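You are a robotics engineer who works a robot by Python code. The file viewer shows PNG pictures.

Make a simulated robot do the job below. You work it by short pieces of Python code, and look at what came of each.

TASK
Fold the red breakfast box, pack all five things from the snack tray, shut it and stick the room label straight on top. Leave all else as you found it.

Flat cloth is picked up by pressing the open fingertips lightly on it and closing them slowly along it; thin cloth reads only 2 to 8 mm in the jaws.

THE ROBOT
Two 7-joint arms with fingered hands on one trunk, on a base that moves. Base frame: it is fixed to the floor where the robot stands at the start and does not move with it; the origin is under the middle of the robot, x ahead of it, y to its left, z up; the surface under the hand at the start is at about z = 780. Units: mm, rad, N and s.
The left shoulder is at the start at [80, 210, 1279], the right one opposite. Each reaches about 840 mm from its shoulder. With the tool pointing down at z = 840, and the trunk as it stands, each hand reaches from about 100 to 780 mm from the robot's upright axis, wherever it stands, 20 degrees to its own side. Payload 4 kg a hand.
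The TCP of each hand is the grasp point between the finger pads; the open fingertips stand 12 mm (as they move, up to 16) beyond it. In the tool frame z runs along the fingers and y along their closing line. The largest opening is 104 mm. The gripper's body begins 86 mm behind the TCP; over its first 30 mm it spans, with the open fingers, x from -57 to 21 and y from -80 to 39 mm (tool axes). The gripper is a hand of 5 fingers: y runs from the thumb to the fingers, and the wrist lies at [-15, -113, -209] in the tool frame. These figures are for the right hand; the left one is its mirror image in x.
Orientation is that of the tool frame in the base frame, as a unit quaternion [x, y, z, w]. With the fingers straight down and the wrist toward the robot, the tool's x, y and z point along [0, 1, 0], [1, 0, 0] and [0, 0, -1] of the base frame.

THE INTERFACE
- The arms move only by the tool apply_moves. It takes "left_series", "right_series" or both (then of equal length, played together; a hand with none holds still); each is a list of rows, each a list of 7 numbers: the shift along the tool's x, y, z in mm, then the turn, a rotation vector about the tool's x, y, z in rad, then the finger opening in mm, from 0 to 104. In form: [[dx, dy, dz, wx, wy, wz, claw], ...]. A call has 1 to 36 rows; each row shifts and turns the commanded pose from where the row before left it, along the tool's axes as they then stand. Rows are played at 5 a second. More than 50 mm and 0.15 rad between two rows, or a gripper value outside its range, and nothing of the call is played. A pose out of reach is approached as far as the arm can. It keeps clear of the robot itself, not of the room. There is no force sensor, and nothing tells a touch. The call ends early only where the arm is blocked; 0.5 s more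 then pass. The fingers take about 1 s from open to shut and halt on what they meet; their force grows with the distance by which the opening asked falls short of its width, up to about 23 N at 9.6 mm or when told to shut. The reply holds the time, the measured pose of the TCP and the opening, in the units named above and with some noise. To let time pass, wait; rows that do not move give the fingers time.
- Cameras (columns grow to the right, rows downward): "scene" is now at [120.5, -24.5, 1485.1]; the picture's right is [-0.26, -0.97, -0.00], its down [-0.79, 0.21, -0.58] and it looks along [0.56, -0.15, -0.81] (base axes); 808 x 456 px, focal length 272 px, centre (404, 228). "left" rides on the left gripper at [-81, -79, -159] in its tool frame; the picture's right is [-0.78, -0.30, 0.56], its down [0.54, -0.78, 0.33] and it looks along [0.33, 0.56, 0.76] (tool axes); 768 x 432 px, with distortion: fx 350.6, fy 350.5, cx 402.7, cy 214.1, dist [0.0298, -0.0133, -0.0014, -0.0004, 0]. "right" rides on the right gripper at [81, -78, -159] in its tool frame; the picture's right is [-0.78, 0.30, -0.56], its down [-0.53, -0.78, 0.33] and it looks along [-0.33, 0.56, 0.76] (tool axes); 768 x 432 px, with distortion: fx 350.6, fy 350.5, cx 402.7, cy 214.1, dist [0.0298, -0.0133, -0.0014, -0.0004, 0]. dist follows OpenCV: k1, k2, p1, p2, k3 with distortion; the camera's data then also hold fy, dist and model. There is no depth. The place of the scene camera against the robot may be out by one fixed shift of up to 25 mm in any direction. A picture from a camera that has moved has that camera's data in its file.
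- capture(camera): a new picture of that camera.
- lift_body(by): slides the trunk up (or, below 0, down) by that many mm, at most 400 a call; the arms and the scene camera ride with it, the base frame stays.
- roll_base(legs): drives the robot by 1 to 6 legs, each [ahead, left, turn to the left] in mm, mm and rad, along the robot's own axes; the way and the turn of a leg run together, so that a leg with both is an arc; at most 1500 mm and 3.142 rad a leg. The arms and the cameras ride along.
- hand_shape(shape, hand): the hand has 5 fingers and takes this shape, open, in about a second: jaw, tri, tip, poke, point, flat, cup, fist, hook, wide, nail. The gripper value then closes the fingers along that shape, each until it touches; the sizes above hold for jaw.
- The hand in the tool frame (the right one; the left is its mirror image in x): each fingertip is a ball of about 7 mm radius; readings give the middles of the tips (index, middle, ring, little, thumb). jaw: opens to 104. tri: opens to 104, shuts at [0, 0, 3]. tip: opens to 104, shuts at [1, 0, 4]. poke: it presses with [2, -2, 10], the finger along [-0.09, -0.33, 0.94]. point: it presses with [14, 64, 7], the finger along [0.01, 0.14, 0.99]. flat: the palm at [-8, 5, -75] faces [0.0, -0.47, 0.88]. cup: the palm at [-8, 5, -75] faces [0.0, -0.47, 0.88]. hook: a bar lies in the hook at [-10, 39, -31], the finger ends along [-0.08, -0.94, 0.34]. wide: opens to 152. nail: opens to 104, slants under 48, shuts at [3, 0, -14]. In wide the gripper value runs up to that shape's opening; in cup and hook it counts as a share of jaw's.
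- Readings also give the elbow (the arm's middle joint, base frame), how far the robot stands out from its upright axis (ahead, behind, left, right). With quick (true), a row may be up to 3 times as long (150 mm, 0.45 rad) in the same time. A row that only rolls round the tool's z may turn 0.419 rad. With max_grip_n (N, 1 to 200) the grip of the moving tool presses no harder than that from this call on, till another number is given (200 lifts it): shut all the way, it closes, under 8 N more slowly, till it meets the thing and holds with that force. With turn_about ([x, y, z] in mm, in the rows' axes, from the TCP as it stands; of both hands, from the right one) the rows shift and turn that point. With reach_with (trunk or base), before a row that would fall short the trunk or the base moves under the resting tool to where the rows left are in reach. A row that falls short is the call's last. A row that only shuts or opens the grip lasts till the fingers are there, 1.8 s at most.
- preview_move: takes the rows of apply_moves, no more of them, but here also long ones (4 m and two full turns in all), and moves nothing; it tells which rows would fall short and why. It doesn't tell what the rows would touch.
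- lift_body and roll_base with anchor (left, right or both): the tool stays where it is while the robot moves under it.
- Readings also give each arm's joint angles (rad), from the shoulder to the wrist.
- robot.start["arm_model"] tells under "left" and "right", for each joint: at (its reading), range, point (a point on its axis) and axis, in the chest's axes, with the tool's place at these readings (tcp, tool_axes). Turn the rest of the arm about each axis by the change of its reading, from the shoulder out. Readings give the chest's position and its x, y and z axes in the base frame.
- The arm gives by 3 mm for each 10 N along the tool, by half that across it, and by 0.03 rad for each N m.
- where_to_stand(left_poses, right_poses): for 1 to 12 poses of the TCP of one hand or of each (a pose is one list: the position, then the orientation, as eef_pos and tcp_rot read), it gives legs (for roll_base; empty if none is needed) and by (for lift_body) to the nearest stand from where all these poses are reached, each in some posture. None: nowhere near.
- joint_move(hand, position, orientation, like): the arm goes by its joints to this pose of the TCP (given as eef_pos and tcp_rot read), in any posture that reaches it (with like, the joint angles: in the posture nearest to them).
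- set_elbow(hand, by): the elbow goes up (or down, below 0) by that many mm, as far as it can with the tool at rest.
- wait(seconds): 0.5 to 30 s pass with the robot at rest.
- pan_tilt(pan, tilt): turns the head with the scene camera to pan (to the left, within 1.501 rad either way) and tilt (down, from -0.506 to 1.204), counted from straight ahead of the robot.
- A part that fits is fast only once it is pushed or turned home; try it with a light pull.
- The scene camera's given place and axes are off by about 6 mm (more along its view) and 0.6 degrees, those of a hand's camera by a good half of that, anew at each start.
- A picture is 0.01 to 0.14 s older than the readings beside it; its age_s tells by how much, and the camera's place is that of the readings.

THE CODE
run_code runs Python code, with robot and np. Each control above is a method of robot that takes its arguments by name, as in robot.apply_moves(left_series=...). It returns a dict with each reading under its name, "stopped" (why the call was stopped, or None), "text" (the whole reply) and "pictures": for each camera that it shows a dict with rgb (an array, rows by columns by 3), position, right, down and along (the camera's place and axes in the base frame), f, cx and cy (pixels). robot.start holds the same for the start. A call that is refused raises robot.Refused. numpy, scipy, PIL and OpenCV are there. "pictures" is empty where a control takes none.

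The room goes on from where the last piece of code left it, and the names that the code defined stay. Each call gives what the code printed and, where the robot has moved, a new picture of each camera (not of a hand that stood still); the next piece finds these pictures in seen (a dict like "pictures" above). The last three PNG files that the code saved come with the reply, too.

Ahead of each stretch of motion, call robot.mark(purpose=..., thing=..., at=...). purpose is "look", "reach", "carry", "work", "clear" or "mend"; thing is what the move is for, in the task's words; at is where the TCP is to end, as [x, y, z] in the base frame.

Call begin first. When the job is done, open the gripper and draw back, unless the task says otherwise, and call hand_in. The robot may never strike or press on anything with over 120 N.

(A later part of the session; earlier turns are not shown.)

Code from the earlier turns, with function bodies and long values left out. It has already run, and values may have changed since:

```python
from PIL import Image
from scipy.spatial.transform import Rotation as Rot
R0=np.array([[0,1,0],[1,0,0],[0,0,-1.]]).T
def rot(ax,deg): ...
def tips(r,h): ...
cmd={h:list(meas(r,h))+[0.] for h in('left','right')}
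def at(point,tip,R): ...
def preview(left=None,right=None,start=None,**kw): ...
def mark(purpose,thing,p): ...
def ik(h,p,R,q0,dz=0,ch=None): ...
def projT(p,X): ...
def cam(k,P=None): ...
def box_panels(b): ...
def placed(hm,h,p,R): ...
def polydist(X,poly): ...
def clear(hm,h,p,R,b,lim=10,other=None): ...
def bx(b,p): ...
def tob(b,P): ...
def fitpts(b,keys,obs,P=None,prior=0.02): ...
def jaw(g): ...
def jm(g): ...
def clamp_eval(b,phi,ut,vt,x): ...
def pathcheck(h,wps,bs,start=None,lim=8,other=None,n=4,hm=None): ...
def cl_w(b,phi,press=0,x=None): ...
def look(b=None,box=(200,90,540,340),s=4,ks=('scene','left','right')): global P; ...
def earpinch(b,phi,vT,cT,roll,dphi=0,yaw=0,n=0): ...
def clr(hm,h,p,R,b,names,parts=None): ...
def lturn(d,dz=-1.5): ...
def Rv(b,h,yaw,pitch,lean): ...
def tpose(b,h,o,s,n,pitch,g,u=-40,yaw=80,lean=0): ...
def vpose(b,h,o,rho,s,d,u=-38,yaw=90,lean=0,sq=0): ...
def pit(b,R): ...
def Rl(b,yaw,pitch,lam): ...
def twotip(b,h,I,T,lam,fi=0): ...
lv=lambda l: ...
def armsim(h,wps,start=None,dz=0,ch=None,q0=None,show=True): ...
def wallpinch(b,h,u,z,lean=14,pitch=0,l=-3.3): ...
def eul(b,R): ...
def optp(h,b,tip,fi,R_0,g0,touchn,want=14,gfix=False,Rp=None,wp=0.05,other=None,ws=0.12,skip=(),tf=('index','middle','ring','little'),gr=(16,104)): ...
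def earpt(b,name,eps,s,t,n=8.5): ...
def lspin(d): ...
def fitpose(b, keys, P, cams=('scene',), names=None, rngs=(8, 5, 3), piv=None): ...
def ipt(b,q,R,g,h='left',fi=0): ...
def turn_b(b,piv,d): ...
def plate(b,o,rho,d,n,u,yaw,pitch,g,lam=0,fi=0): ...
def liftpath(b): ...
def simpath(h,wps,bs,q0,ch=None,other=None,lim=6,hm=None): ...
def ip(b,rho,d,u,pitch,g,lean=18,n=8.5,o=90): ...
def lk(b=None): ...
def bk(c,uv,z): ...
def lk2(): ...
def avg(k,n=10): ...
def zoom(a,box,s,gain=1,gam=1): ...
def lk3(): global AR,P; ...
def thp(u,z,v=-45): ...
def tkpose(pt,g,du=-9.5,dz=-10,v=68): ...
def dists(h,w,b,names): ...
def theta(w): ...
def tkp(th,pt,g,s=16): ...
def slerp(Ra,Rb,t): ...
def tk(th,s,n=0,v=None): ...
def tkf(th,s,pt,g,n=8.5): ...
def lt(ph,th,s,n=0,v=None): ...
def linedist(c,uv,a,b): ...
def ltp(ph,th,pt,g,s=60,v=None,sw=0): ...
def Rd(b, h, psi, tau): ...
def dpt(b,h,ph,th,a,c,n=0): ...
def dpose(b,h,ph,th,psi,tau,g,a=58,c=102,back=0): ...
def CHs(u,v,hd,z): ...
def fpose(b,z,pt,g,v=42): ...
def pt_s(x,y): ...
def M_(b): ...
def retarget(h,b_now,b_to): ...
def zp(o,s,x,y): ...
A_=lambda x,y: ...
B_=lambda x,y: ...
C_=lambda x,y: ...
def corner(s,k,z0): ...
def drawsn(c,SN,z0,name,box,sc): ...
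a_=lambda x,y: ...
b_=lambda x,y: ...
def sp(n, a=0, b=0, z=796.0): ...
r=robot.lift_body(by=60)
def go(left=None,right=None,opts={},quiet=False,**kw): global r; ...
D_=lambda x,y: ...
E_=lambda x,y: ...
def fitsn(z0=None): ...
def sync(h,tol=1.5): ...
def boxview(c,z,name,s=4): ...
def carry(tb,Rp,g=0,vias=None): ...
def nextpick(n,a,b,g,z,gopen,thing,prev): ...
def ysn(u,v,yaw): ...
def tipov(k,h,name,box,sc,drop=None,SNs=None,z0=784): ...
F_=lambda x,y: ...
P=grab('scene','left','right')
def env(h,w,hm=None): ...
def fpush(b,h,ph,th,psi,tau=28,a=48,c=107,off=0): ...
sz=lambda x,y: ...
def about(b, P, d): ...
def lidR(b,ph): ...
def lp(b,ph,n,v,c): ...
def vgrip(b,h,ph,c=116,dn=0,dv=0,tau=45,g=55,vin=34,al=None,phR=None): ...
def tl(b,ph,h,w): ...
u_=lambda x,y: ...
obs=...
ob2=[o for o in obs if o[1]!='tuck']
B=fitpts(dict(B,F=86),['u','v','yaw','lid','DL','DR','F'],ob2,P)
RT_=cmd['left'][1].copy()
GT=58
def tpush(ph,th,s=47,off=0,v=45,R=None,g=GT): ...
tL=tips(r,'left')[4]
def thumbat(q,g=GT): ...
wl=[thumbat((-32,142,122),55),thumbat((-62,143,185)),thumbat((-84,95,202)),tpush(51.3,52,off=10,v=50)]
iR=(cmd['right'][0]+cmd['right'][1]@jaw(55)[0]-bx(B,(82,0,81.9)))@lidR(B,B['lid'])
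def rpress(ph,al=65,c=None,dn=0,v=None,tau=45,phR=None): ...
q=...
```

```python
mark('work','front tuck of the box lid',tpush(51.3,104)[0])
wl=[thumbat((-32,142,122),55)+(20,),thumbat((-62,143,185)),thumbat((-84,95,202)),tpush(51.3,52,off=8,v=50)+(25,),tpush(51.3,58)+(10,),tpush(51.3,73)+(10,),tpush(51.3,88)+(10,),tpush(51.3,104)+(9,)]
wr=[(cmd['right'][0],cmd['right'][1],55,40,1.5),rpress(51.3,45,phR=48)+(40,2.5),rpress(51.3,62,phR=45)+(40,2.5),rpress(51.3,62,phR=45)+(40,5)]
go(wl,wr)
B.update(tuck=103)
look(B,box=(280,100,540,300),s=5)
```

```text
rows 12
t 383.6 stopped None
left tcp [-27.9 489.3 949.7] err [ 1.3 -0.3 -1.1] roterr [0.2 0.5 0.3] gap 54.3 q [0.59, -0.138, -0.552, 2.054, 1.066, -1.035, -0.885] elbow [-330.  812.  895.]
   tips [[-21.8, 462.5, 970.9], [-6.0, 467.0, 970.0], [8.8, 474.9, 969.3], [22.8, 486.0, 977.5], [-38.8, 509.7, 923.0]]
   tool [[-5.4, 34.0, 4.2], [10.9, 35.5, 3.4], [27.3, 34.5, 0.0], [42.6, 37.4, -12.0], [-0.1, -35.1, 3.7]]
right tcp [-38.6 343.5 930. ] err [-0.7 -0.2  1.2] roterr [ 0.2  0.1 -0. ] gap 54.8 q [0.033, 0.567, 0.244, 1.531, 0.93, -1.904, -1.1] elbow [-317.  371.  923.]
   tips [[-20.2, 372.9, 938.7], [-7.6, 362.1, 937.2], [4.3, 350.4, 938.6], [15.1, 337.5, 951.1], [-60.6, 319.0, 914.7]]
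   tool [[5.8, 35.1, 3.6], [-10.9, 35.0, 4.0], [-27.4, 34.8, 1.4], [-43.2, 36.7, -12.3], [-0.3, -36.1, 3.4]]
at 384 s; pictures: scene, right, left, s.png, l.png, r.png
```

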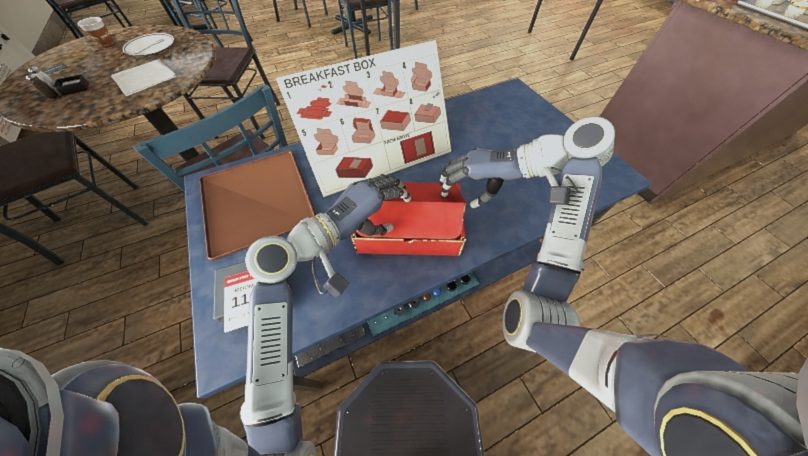

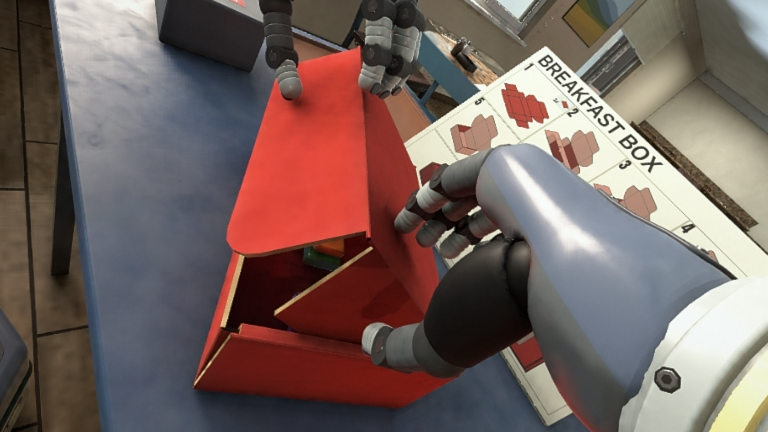

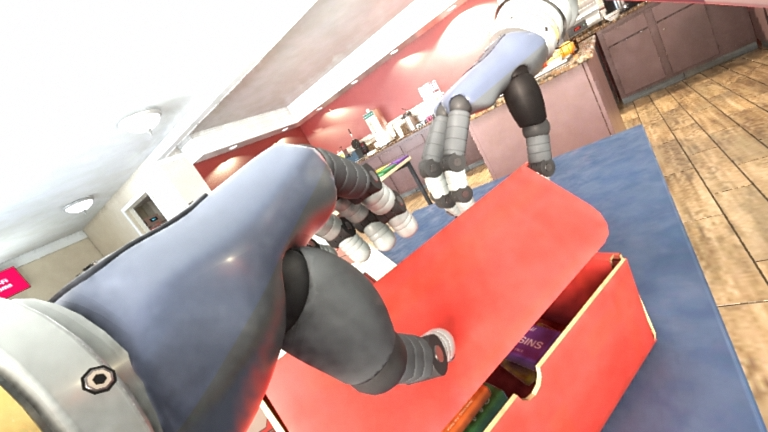

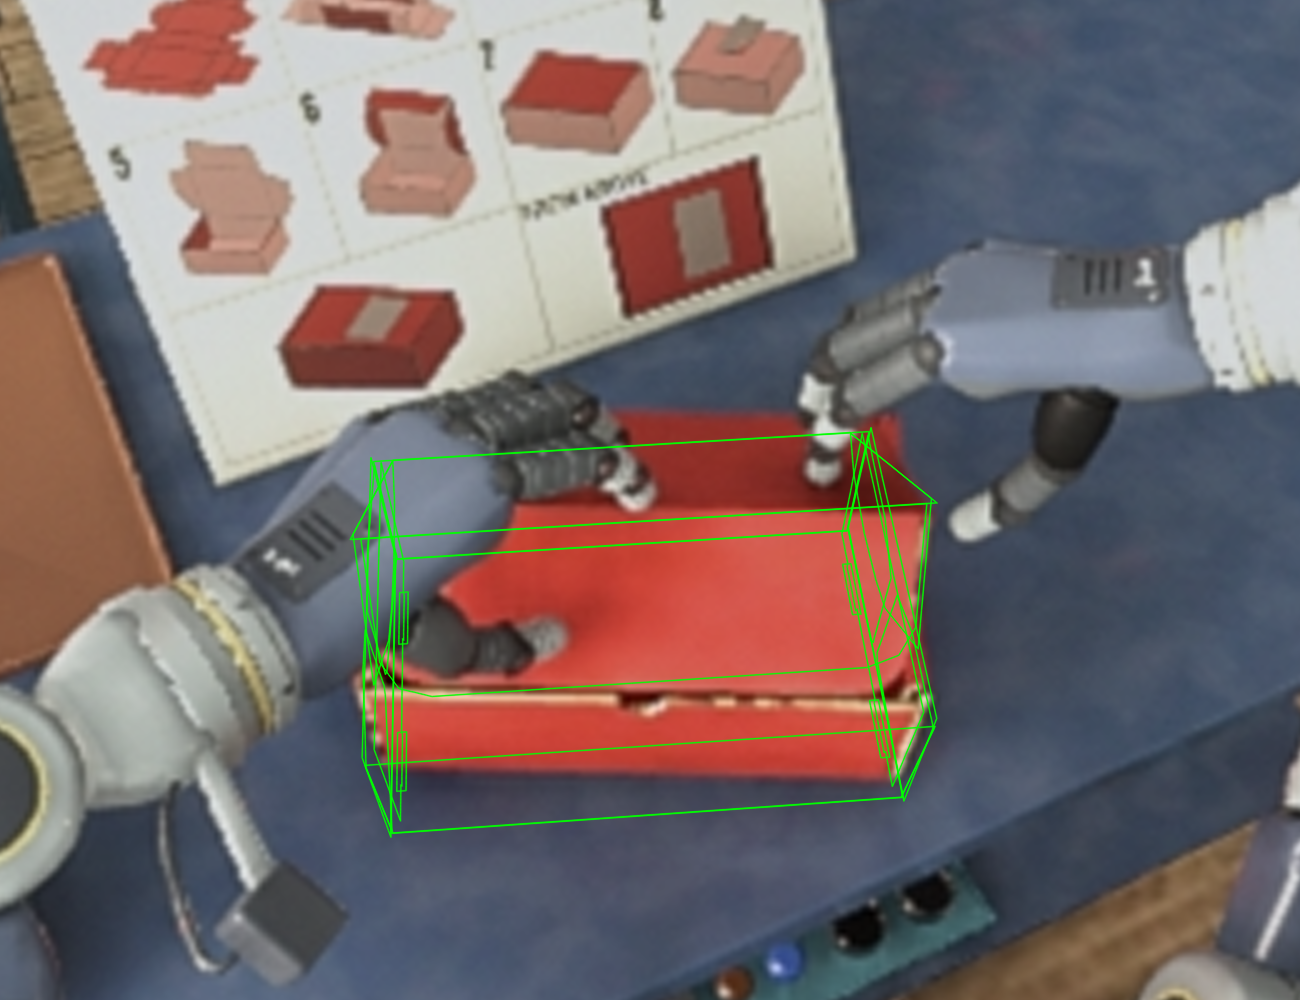

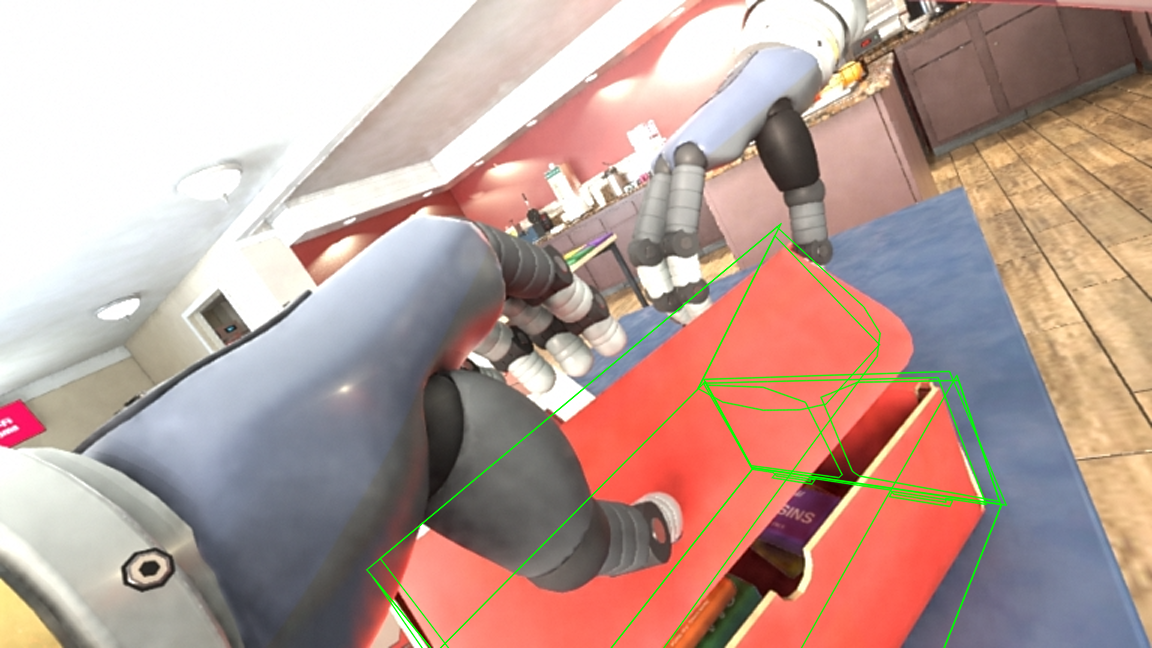

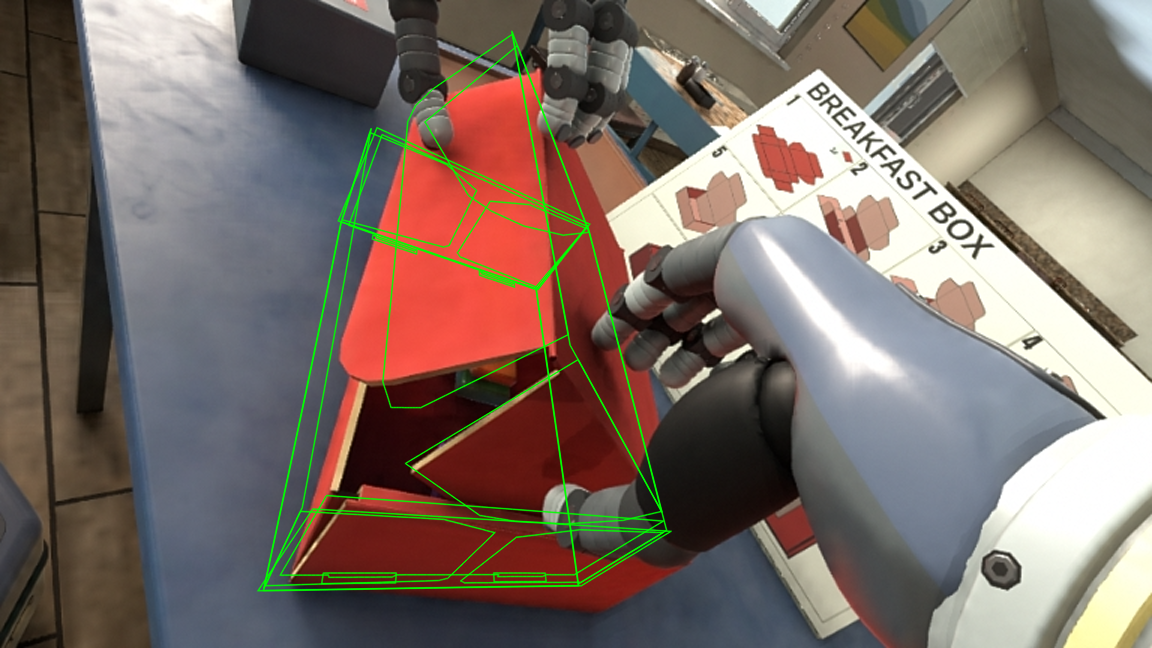

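```python
print(tob(B,box_panels(B)['R']).round(1).tolist())
obs=[('right','F',3,u_(292,578)),('right','F',2,u_(333,488)),('right','DR',5,u_(413,470)),('right','DR',6,u_(557,371)),('right','tuck',0,u_(550,348)),('right','tuck',7,u_(541,72)),
('left','F',2,u_(936,384)),('left','F',3,u_(986,510)),('left','tuck',0,u_(789,243)),('scene','F',1,sz(358,688)),('scene','F',2,sz(928,705)),('scene','F',3,sz(893,780)),('scene','F',0,sz(385,768))]
iB=int(np.argmin(np.linalg.norm(tob(B,box_panels(B)['R'])-[83,-125,0],axis=1)));obs+=[('right','R',iB,u_(600,608))]
B1=fitpts(B,['u','v','yaw','lid','DR','F'],obs,P)
B2=fitpts(B,['u','v','z','yaw','pitch','roll','lid','DR','F'],obs,P)
for t in (75,80,85,90):
    PPn=box_panels(dict(B2,tuck=t));print(t,[((projT(cam(k,P),PPn['tuck'][i])[0]+.5)*1.5).round().tolist() for k,i in(('left',1),('left',2),('left',3),('right',1),('right',2),('right',3))])
look(dict(B2,tuck=83),box=(280,100,540,300),s=5,ks=('left','right'))
```

```text
[[-83.4, -124.9, 0.0], [-83.4, -124.9, 83.4], [83.4, -124.9, 83.4], [83.4, -124.9, 0.0]]
{'u': 25.8, 'v': 433.5, 'yaw': -27.6, 'lid': 56.3, 'DR': 88.6, 'F': 87.1} [-4.2 -3.  -1.3  2.5 -1.5 -0.2  2.1  2.4 -0.5  1.5 -0.6  1.  -1.8 -1.1
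 -3.3  0.3 -4.2  3.3 -0.4  1.1 -2.2  1.  -1.3  0.8  0.   0.2 -4.8  0.1]
{'u': 27.2, 'v': 431.6, 'z': 783.0, 'yaw': -28.0, 'pitch': -1.3, 'roll': -0.1, 'lid': 55.8, 'DR': 88.4, 'F': 87.5} [-2.3 -1.8 -1.5  3.4 -1.9 -0.3  1.1  0.4 -1.8 -0.7 -0.1 -0.3 -1.6 -1.5
 -4.9 -0.7 -2.8  0.5 -0.   0.6 -2.   1.  -1.1  0.4  0.4 -0.8 -1.1  1. ]
75 [[895.0, 301.0], [917.0, 324.0], [914.0, 347.0], [368.0, 373.0], [331.0, 364.0], [327.0, 336.0]]
80 [[890.0, 309.0], [911.0, 333.0], [907.0, 357.0], [375.0, 383.0], [341.0, 376.0], [337.0, 349.0]]
85 [[885.0, 315.0], [904.0, 341.0], [900.0, 365.0], [383.0, 391.0], [352.0, 386.0], [348.0, 360.0]]
90 [[879.0, 321.0], [896.0, 348.0], [891.0, 372.0], [393.0, 400.0], [363.0, 396.0], [360.0, 371.0]]
at 384 s; pictures: l.png, r.png
```

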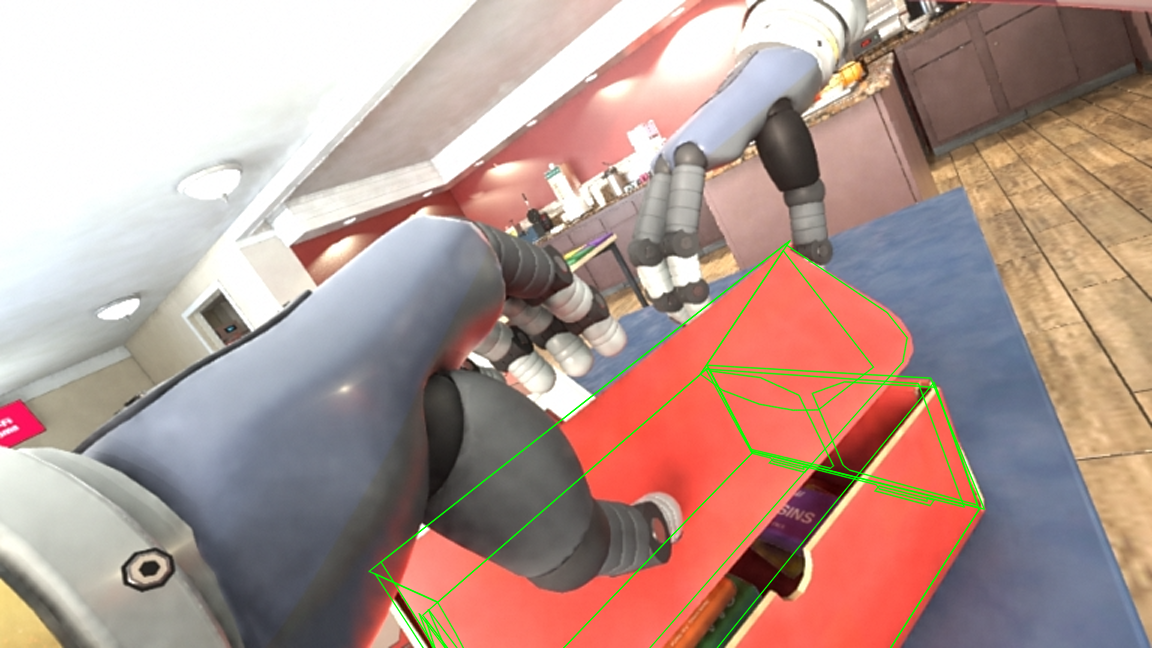

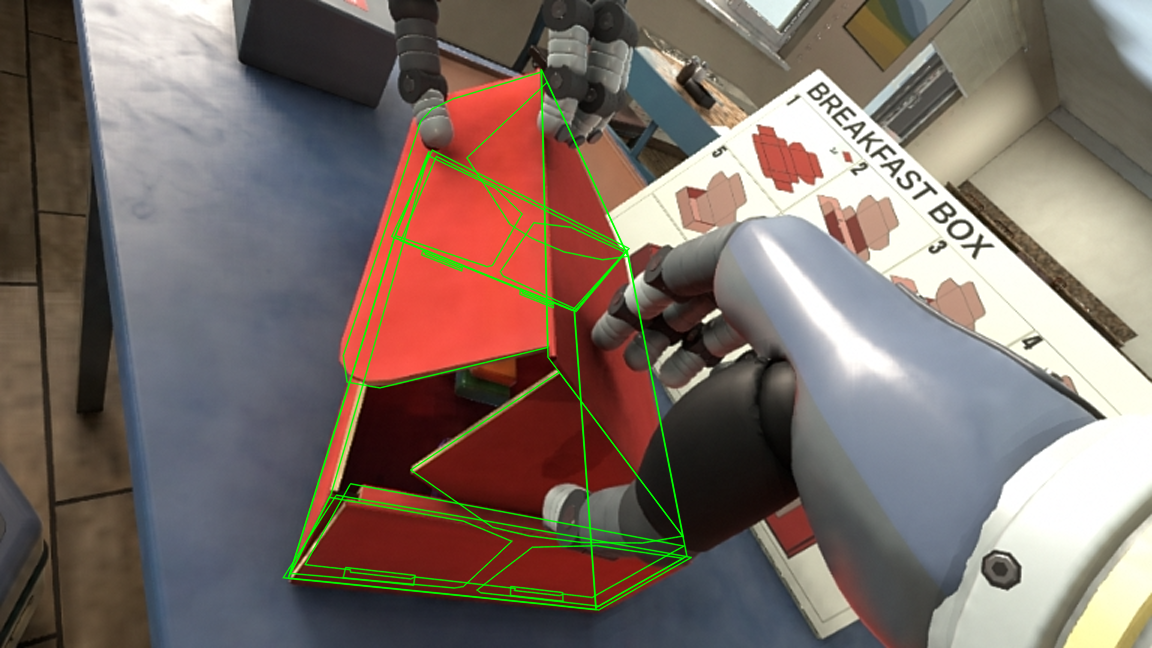

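```python
B=dict(B1,u=26.3,v=432.8,yaw=-27.7,lid=56.1,tuck=81,DL=88,DR=88.5,F=87)
print(tob(B,tips(r,'left')).round(1),tob(B,tips(r,'right')).round(1))
oth=placed(jm(56),'left',*tpush(58,104,v=38)[:2]);oth0=placed(jm(56),'left',*cmd['left'][:2])
res=[];q0=np.array(r['right_joint angles'])
PPn=box_panels(B)
for g in (12,55):
 for yaw in (0,20,40,60):
  for pt in (-40,-25,-10):
   for ro in (0,20,40):
    R=rot('z',B['yaw']+yaw)@rot('y',-pt)@rot('x',ro)@R0
    tp=jaw(g)@R.T;i=np.argmin(tp[:3,0])
    p=bx(B,(91,-12,68))-tp[0];S_=placed(jm(g),'right',p,R);nm=np.array(jm(g)[0])
    d=np.minimum(polydist(S_[:,:3],PPn['lid']),polydist(S_[:,:3],PPn['B']))-S_[:,3]-1.2
    tipmask=np.min(np.linalg.norm(S_[:,None,:3]-(p+tp[:3])[None],axis=2),1)<16;tipmask&=nm!='thumb'
    do=min((np.linalg.norm(S_[:,None,:3]-o[None,:,:3],axis=2)-S_[:,3,None]-o[None,:,3]).min() for o in(oth,oth0))
    if d[~tipmask].min()>5 and d.min()>-3:
        q,e,J=ik('right',p,R,q0);res.append((round(np.degrees(Rot.from_matrix(R@cmd['right'][1].T).magnitude())),g,yaw,pt,ro,round(d[~tipmask].min()),nm[~tipmask][d[~tipmask].argmin()],round(d.min(),1),round(do),env('right',(p,R,g))[0],round(e,1),q.round(1).tolist()))
for x in sorted(res)[:14]: print(x)
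```

```text
[[-56.4   4.  189.6]
 [-44.5  15.3 188.7]
 [-35.1  29.1 188. ]
 [-27.8  45.4 196.2]
 [-93.3  37.8 141.7]] [[ -13.3  -74.7  157.4]
 [   2.9  -78.4  155.9]
 [  18.8  -83.2  157.3]
 [  34.4  -89.6  169.8]
 [ -24.  -141.2  133.4]]
(61, 55, 60, -40, 0, 7, np.str_('index'), np.float64(0.8), 45, 76, np.float64(0.0), [-0.3, 1.3, -0.3, 0.3, 0.3, -1.6, -0.6])
(64, 55, 60, -40, 20, 9, np.str_('thumb'), np.float64(0.8), 100, 73, np.float64(19.3), [-0.2, 1.4, -0.3, 0.1, 0.5, -1.6, -0.5])
(72, 55, 60, -40, 40, 7, np.str_('thumb'), np.float64(0.8), 121, 76, np.float64(39.4), [-0.1, 1.4, -0.2, 0.1, 0.6, -1.6, -0.4])
at 384 s; pictures: none, as the robot has not moved
```

```python
res=[]
for g in (12,30,55):
 for yaw in (60,75,90):
  for pt in (-15,0,15,30):
   for ro in (-5,5,15,25):
    R=rot('z',B['yaw']+yaw)@rot('y',-pt)@rot('x',ro)@R0
    tp=jaw(g)@R.T;tb_=tp@rot('z',B['yaw']);i=int(np.argmin(tb_[[0,4],0]))*4
    p=bx(B,(91.5,-15,70))-tp[i];S_=placed(jm(g),'right',p,R);nm=np.array(jm(g)[0])
    d=np.minimum(polydist(S_[:,:3],PPn['lid']),polydist(S_[:,:3],PPn['B']))-S_[:,3]-1.2
    tipmask=np.min(np.linalg.norm(S_[:,None,:3]-(p+tp[[0,1,4]])[None],axis=2),1)<24
    do=min((np.linalg.norm(S_[:,None,:3]-o[None,:,:3],axis=2)-S_[:,3,None]-o[None,:,3]).min() for o in(oth,oth0))
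    if d[~tipmask].min()>3 and d.min()>-2:
        q,e,J=ik('right',p,R,q0);res.append((round(np.degrees(Rot.from_matrix(R@cmd['right'][1].T).magnitude())),g,yaw,pt,ro,i,round(d[~tipmask].min()),str(nm[~tipmask][d[~tipmask].argmin()]),float(round(d.min(),1)),round(do),env('right',(p,R,g))[0],float(round(e,1)),q.round(1).tolist()))
for x in sorted(res)[:20]: print(x)
```

```text
(5, 30, 75, 15, 5, 4, 3, 'thumb', -1.6, 79, 76, 0.0, [-0.1, 0.9, 0.1, 0.8, 0.8, -1.4, -1.2])
(5, 55, 75, 15, 5, 4, 5, 'thumb', -0.8, 71, 64, 0.0, [-0.2, 0.9, 0.1, 0.8, 0.8, -1.4, -1.2])
(12, 12, 75, 15, 15, 4, 5, 'thumb', 0.3, 106, 77, 0.0, [-0.1, 1.0, 0.1, 0.5, 0.8, -1.5, -1.3])
(12, 30, 75, 15, 15, 4, 6, 'thumb', 0.5, 103, 70, 0.0, [-0.1, 1.0, 0.1, 0.5, 0.8, -1.5, -1.2])
(12, 55, 75, 15, 15, 4, 7, 'thumb', 0.8, 97, 59, 0.0, [-0.1, 1.0, 0.1, 0.5, 0.8, -1.5, -1.2])
(15, 12, 90, 15, 5, 0, 5, 'index', 1.0, 102, 88, 0.0, [-0.0, 1.1, 0.1, 0.4, 0.8, -1.6, -1.6])
(15, 30, 90, 15, 5, 0, 6, 'thumb', 1.0, 106, 89, 0.0, [-0.0, 1.1, 0.1, 0.4, 0.8, -1.6, -1.6])
(15, 55, 90, 15, 5, 0, 6, 'thumb', 1.1, 112, 89, 0.0, [0.0, 1.1, 0.1, 0.4, 0.8, -1.6, -1.6])
(17, 55, 60, 15, 15, 4, 5, 'thumb', -0.5, 72, 57, 0.0, [-0.2, 0.9, 0.2, 0.8, 0.8, -1.4, -1.0])
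(19, 12, 75, 0, 5, 4, 7, 'thumb', -0.8, 61, 74, 0.0, [-0.2, 1.0, 0.0, 0.8, 0.6, -1.5, -1.1])
(19, 30, 75, 0, 5, 4, 7, 'thumb', -0.5, 56, 66, 0.0, [-0.2, 1.0, 0.0, 0.7, 0.6, -1.5, -1.1])
(19, 55, 75, 0, 5, 4, 8, 'thumb', -0.2, 49, 54, 0.0, [-0.2, 1.0, 0.0, 0.7, 0.6, -1.4, -1.1])
(21, 12, 90, 15, 15, 0, 7, 'index', 1.3, 114, 80, 9.7, [-0.0, 1.3, 0.1, 0.1, 0.8, -1.5, -1.6])
(21, 30, 90, 15, 15, 0, 8, 'index', 1.3, 116, 82, 9.9, [-0.0, 1.2, 0.1, 0.1, 0.8, -1.5, -1.6])
(21, 55, 75, 0, -5, 4, 5, 'thumb', -1.8, 22, 59, 0.0, [-0.2, 0.9, -0.0, 0.9, 0.5, -1.4, -1.1])
(21, 55, 90, 15, 15, 0, 9, 'index', 1.3, 118, 84, 10.3, [0.0, 1.2, 0.1, 0.1, 0.8, -1.6, -1.6])
(22, 12, 75, 0, 15, 4, 9, 'thumb', 0.8, 88, 67, 0.0, [-0.1, 1.1, 0.0, 0.4, 0.7, -1.5, -1.1])
(22, 12, 75, 15, 25, 4, 7, 'thumb', 0.8, 119, 69, 3.4, [-0.0, 1.2, 0.2, 0.1, 0.8, -1.5, -1.3])
(22, 30, 75, 0, 15, 4, 9, 'thumb', 0.8, 83, 58, 0.0, [-0.1, 1.1, 0.0, 0.4, 0.7, -1.5, -1.1])
(22, 30, 75, 15, 25, 4, 8, 'thumb', 0.8, 119, 61, 4.7, [-0.0, 1.2, 0.2, 0.1, 0.8, -1.5, -1.3])
at 384 s; pictures: none, as the robot has not moved
```

```python
RS=rot('z',B['yaw']+85)@rot('y',-13)@rot('x',9)@R0
def stop_(u,v,z): return at(bx(B,(u,v,z)),jaw(55)[0],RS),RS,55
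p,R_,g=cmd['right']
wr=[(p+rot('z',B['yaw'])@np.array([22,0,6]),R_,55,25),(at(bx(B,(85,-52,135)),jaw(55)[0],slerp(R_,RS,.6)),slerp(R_,RS,.6),55),stop_(106,-8,100),stop_(100,10,77)+(20,),stop_(92.5,10,75)+(8,)]
pathcheck('right',wr,[B]*5,lim=8,other=oth0);print([env('right',w) for w in wr])
print(tob(B,wr[-1][0]+jaw(55)@RS.T).round(1),dists('right',wr[-1],B,['B','lid']))
preview(right=wr);
```

```text
0 0.25 ['index/lid 4']
    0 0.5 ['index/lid 8']
0 [-18. 333. 935.] 55 [] ik 0.0 [ 0.04  0.64  0.23  1.43  0.91 -1.88 -1.12]
1 [ 62. 316. 910.] 55 [] ik 0.0 [ 0.05  0.95  0.14  0.83  0.82 -1.75 -1.31]
2 [103. 344. 876.] 55 [] ik 0.0 [-0.01  1.13  0.1   0.4   0.79 -1.59 -1.44]
3 [106. 363. 853.] 55 [] ik 0.0 [-0.05  1.1   0.1   0.38  0.8  -1.53 -1.46]
    4 0.25 ['thumb/B 8', 'thumb/lid 8']
    4 0.5 ['thumb/B 6', 'thumb/lid 6']
    4 0.75 ['thumb/B 4', 'thumb/lid 4']
4 [100. 366. 851.] 55 ['thumb/B 2', 'thumb/lid 2'] ik 0.0 [-0.05  1.05  0.1   0.46  0.8  -1.55 -1.44]
[[224, 394], [136, 402], [84, 372], [73, 351], [79, 346]]
[[ 92.5  10.   75. ]
 [109.2   9.3  71.9]
 [126.2   8.4  73.5]
 [143.    3.4  86.1]
 [ 92.6 -58.5  59.3]] {'B': ('thumb3', np.float64(1.7)), 'lid': ('thumb2', np.float64(2.1))}
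8 every row is in reach
right fingertips at the last pose, as now bent (base frame): [[725.0, -282.0, 857.0], [736.0, -295.0, 854.0], [746.0, -308.0, 854.0], [756.0, -322.0, 865.0], [674.0, -329.0, 840.0]]
at 384 s; pictures: scene
```

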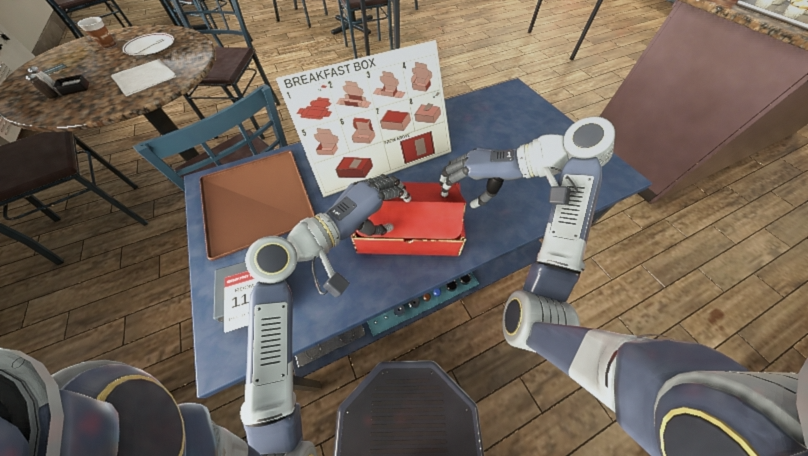

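```python
mark('mend','back wall of the box, to keep it from sliding',stop_(92.5,10,70)[0])
go(None,wr[:2]+[stop_(110,-5,104)])
look(B,box=(280,100,540,300),s=5)
```

```text
rows 5
t 385.1 stopped None
right tcp [109.5 344.8 881.4] err [ 1.1 -0.2  1.4] roterr [0.1 0.5 0.1] gap 54.8 q [-0.017, 1.155, 0.093, 0.377, 0.796, -1.587, -1.433] elbow [-205.  323. 1050.]
   tips [[123.0, 377.4, 886.7], [137.1, 369.1, 883.6], [151.1, 359.9, 883.4], [165.8, 349.8, 894.5], [90.6, 315.9, 870.1]]
   tool [[5.8, 35.1, 3.6], [-10.9, 35.0, 4.0], [-27.4, 34.8, 1.4], [-43.2, 36.7, -12.3], [-0.3, -36.1, 3.4]]
at 385 s; pictures: scene, right, s.png, l.png, r.png
```

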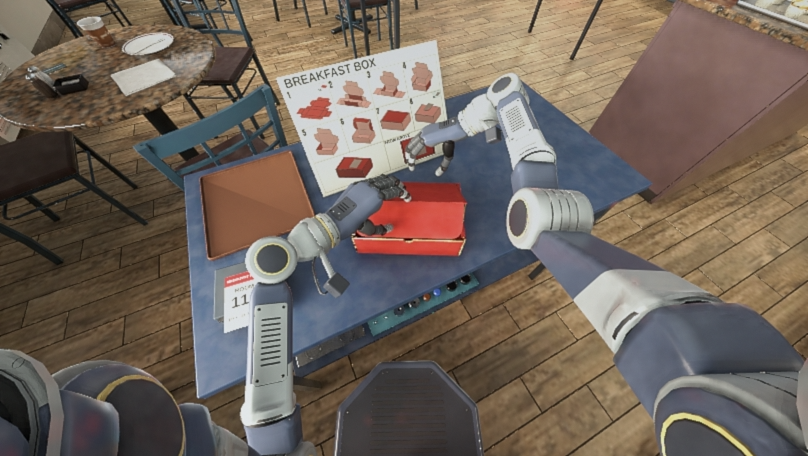

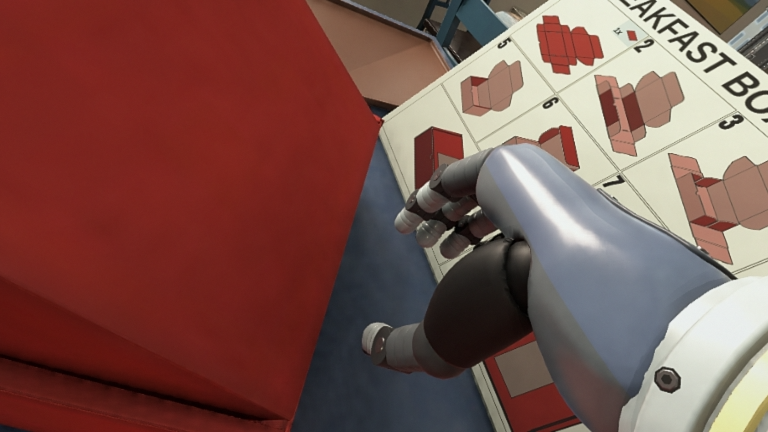

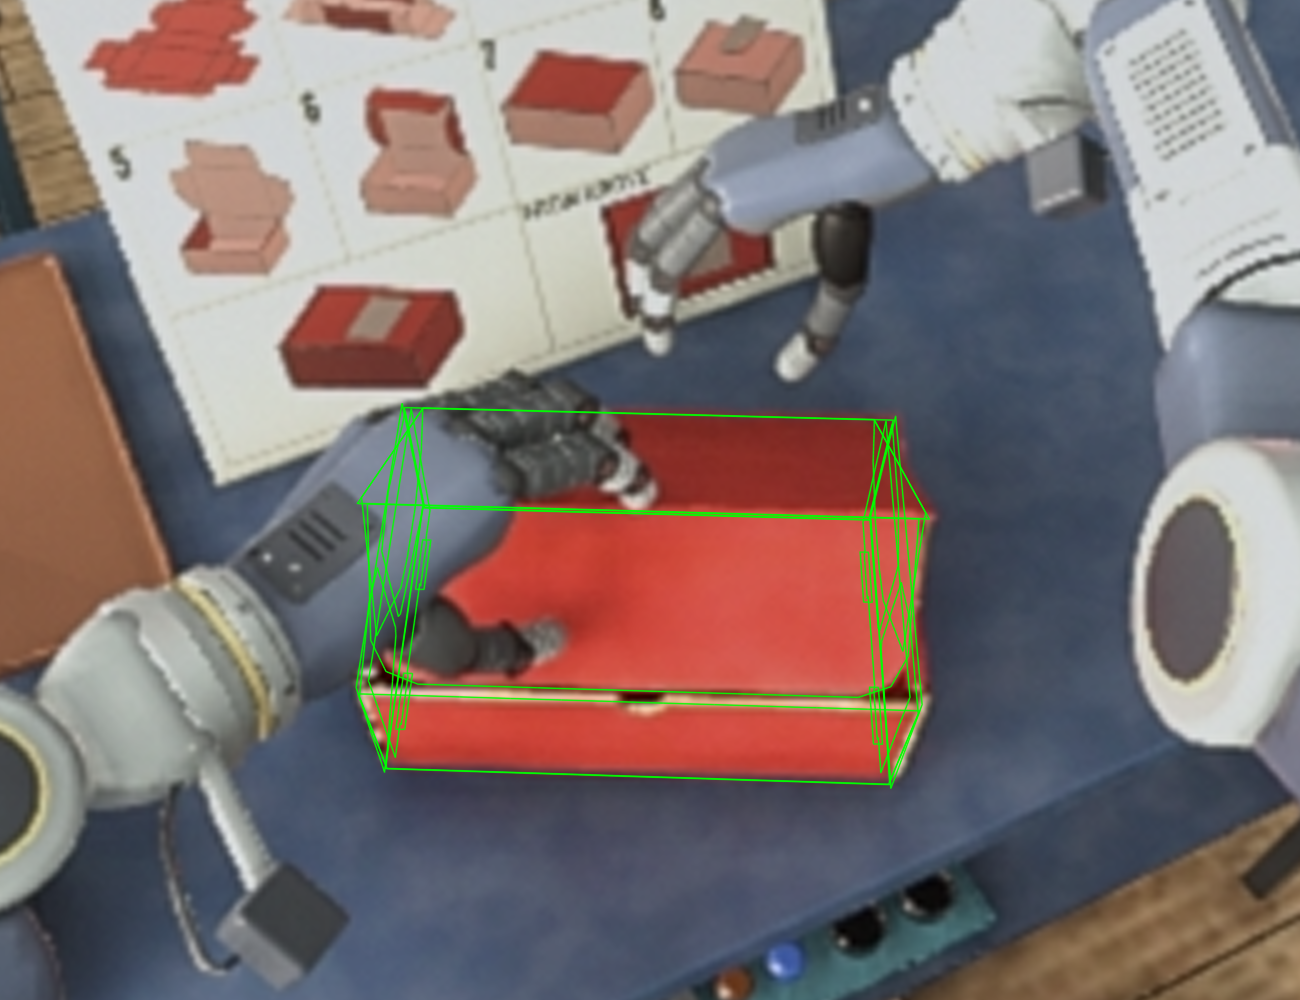

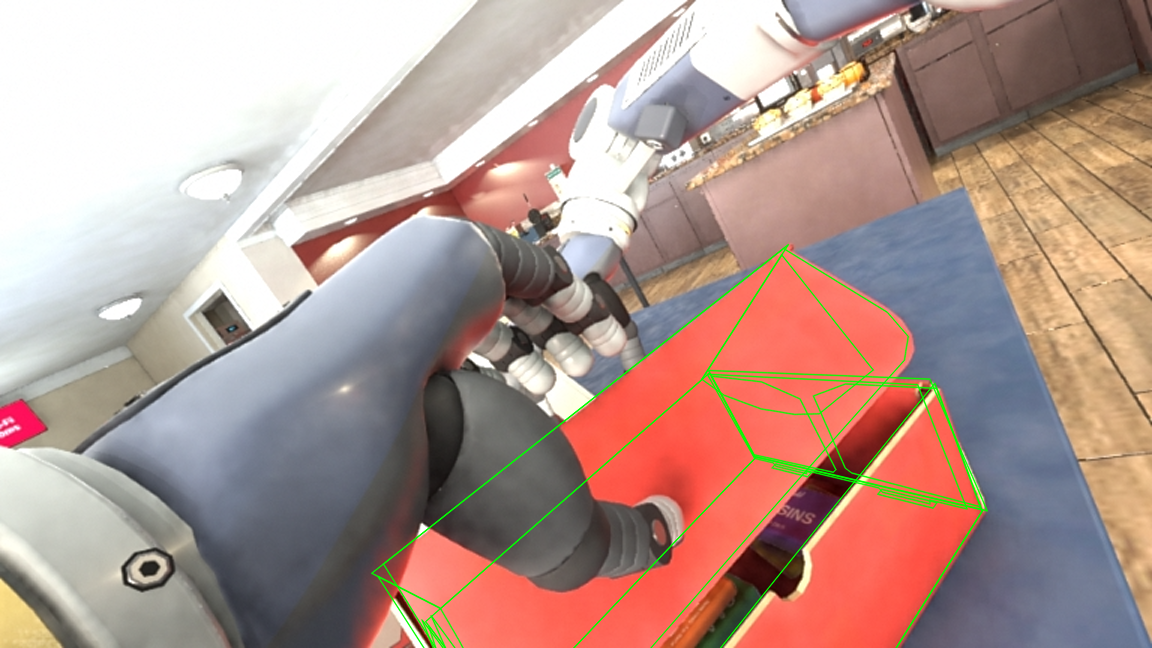

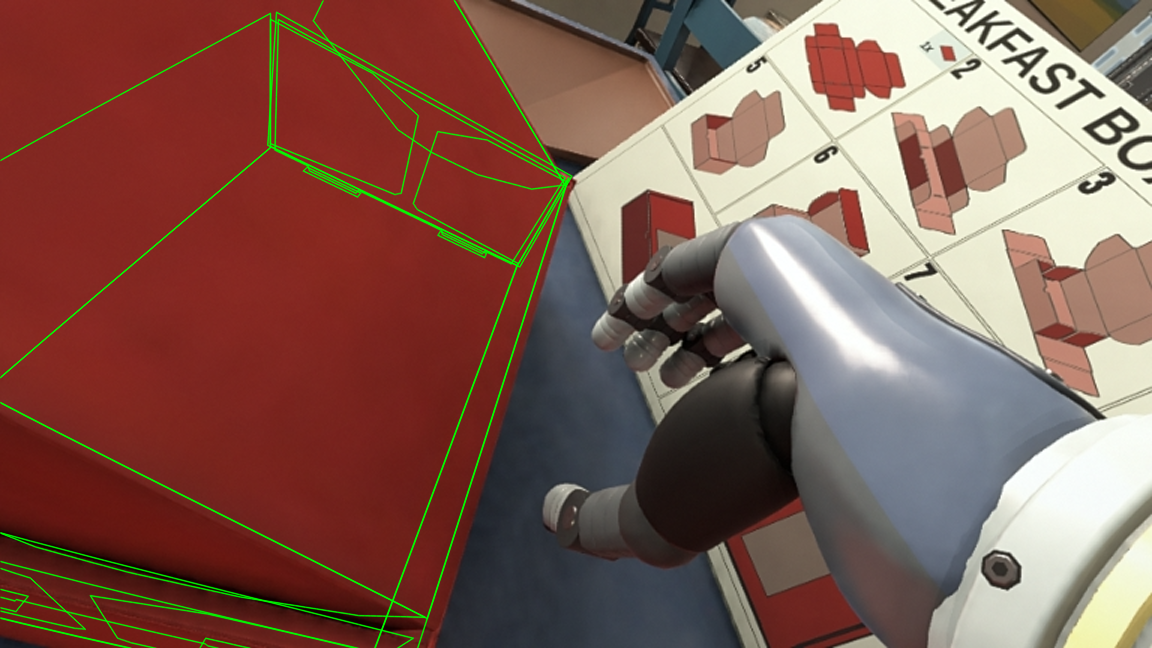

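```python
go(None,[stop_(104,8,76)+(18,),stop_(94.5,10,70)+(8,)])
mark('work','front tuck of the box lid',tpush(56,104,s=49,v=38)[0])
wl=[tpush(56,th,s=s_,v=38,off=o)+(7,) for th,s_,o in((88,50,1.5),(96,49.5,.7),(104,49,0))]
go(wl)
B.update(tuck=103)
look(B,box=(280,100,540,300),s=5)
```

```text
rows 4
t 386.3 stopped None
right tcp [102.5 366.8 847.1] err [0.9 1.3 1.1] roterr [-0.2  0.2 -0.1] gap 54.8 q [-0.052, 1.051, 0.098, 0.456, 0.799, -1.546, -1.438] elbow [-216.  336. 1022.]
   tips [[116.0, 399.5, 852.3], [130.2, 391.0, 849.3], [144.1, 381.8, 849.2], [158.7, 371.7, 860.4], [83.6, 337.9, 835.8]]
   tool [[5.8, 35.1, 3.6], [-10.9, 35.0, 4.0], [-27.4, 34.8, 1.4], [-43.2, 36.7, -12.3], [-0.3, -36.1, 3.4]]
rows 4
t 387.6 stopped None
left tcp [ -9.6 479.7 935.5] err [ 1.5  0.9 -0.8] roterr [0.1 0.4 0.3] gap 55.2 q [0.576, -0.075, -0.569, 1.96, 1.094, -0.979, -0.904] elbow [-309.  815.  890.]
   tips [[-3.5, 452.9, 956.7], [12.3, 457.4, 955.9], [27.0, 465.3, 955.1], [41.1, 476.4, 963.4], [-21.2, 500.3, 908.4]]
   tool [[-5.4, 34.0, 4.2], [10.9, 35.5, 3.4], [27.3, 34.5, 0.0], [42.6, 37.4, -12.0], [-0.6, -35.8, 3.6]]
at 388 s; pictures: scene, right, left, s.png, l.png, r.png
```

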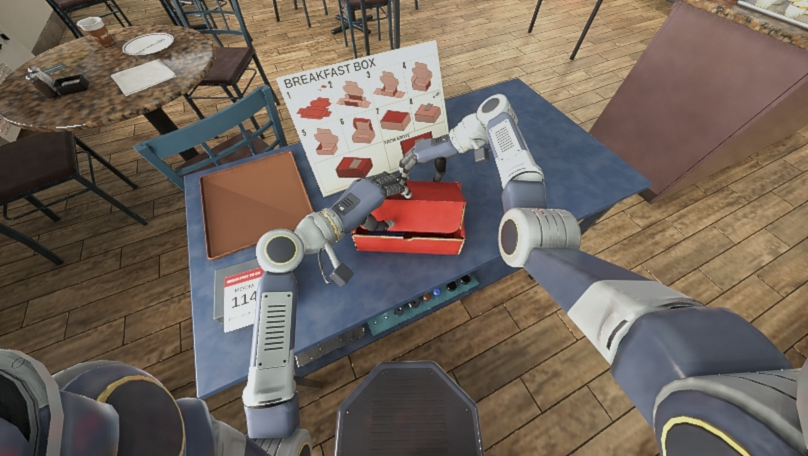

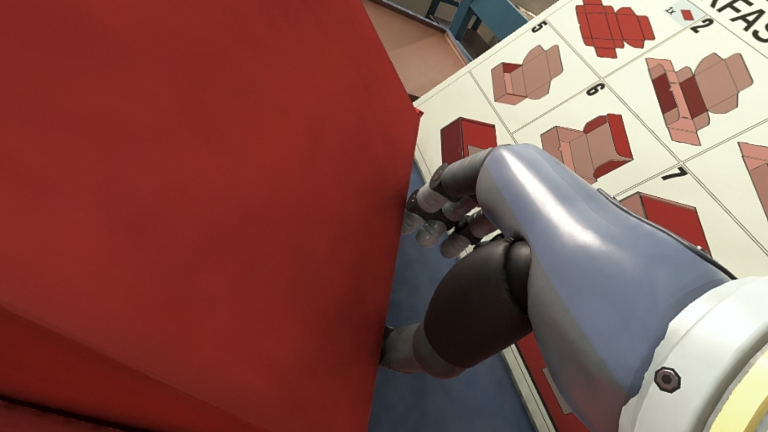

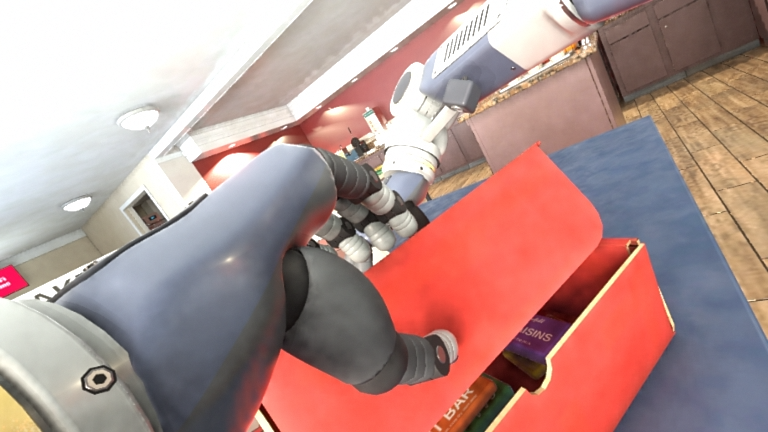

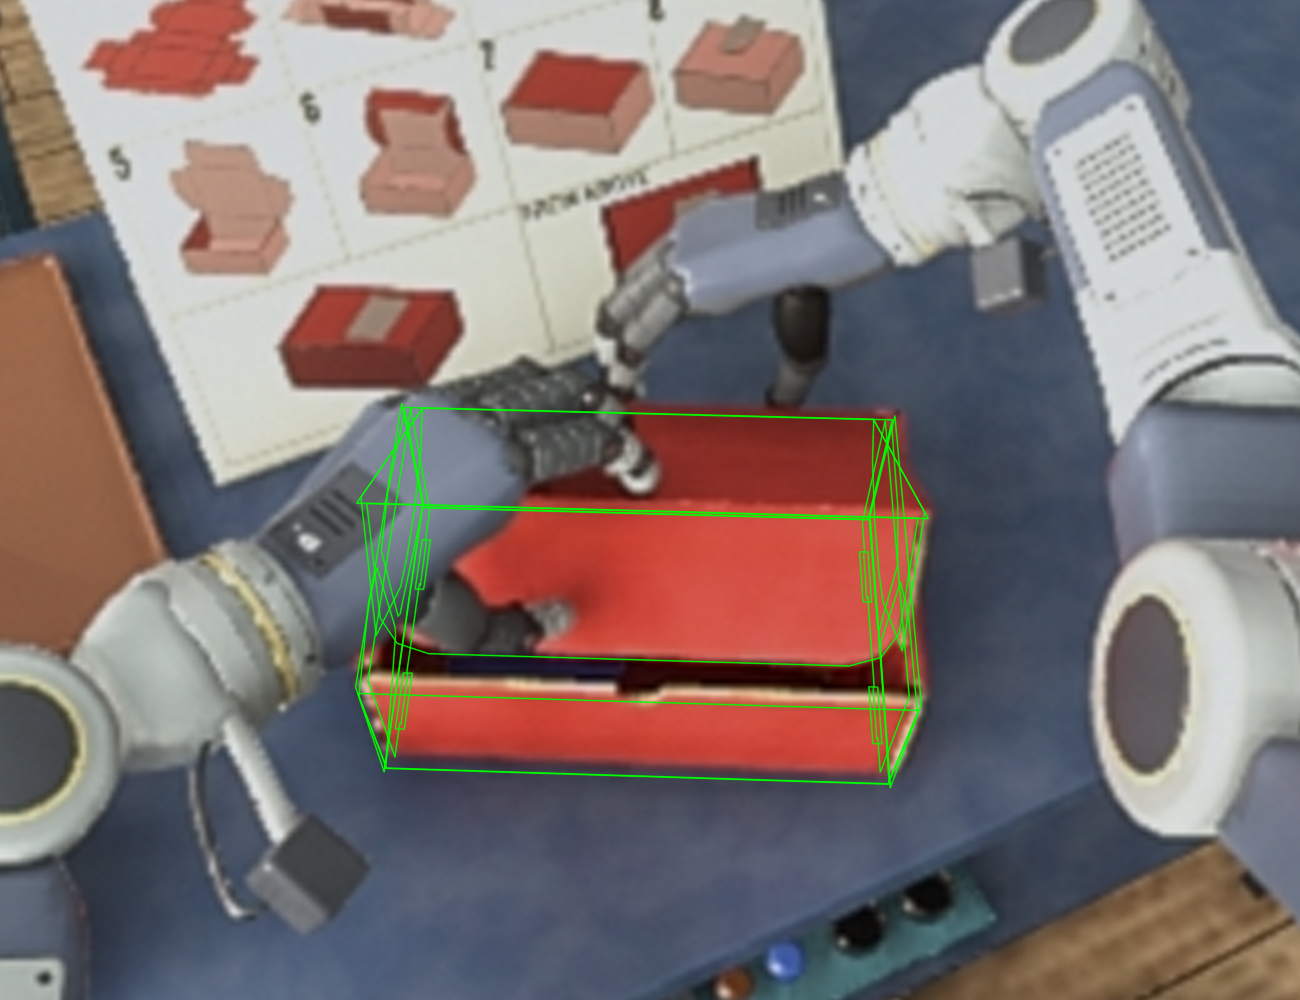

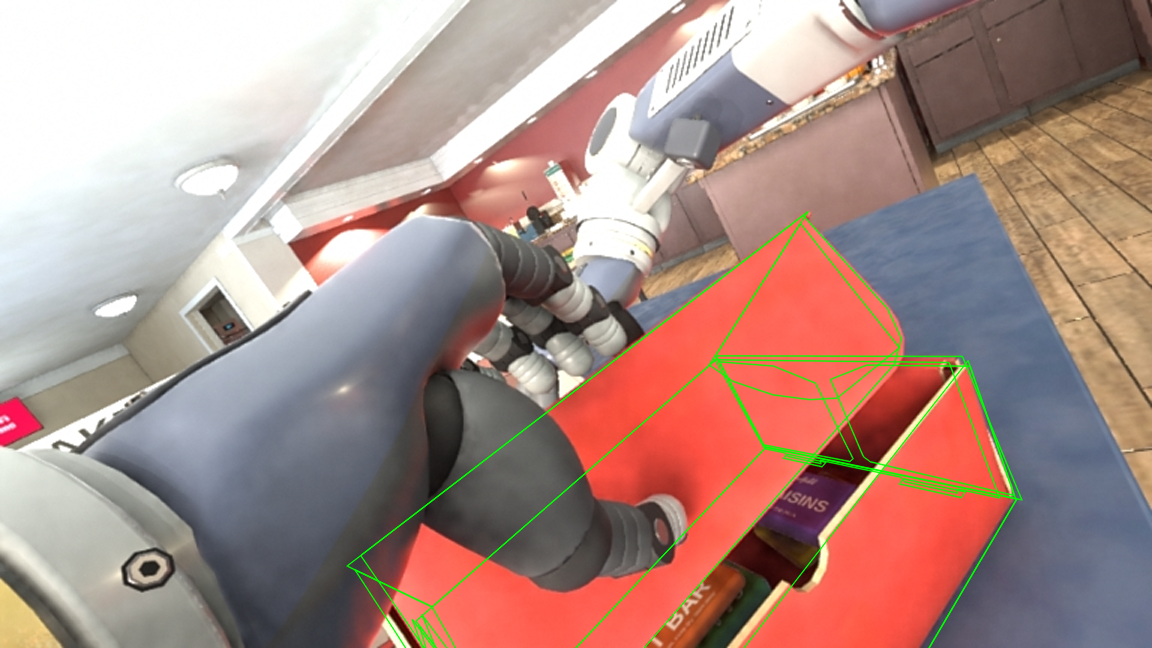

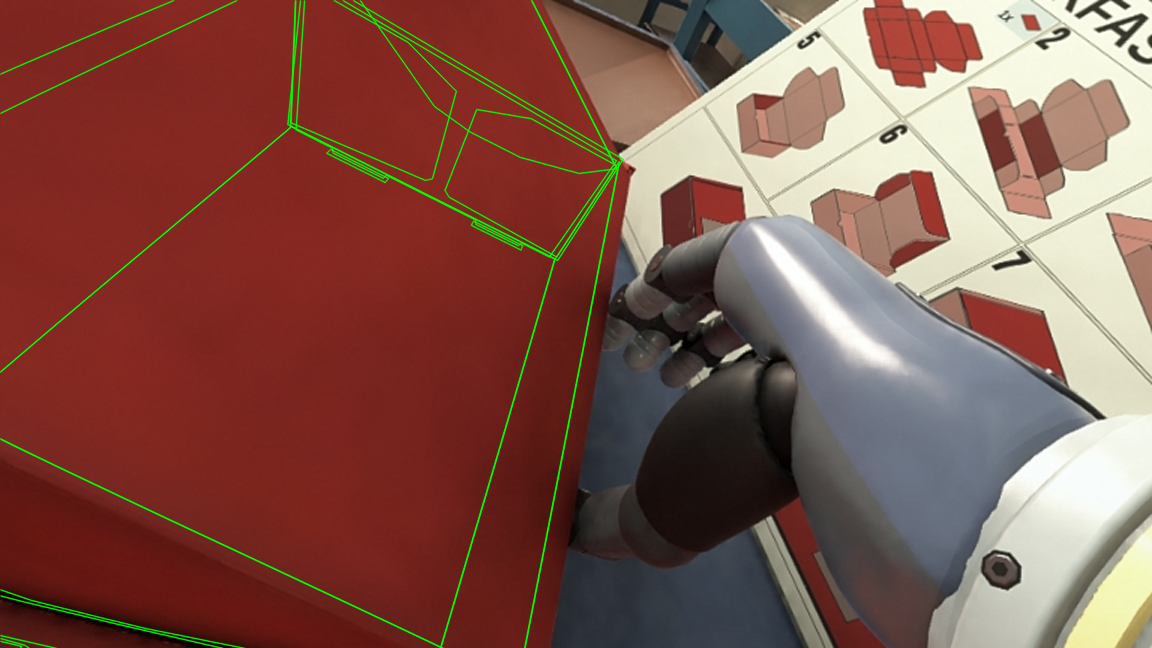

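```python
AS=avg('scene',8);AL=avg('left',4)
Image.fromarray(zoom(AS,(340,170,480,265),10)).save('a.png')
Image.fromarray(zoom(AL,(400,130,700,432),4)).save('b.png')
```

```text
at 388 s; pictures: a.png, b.png
```

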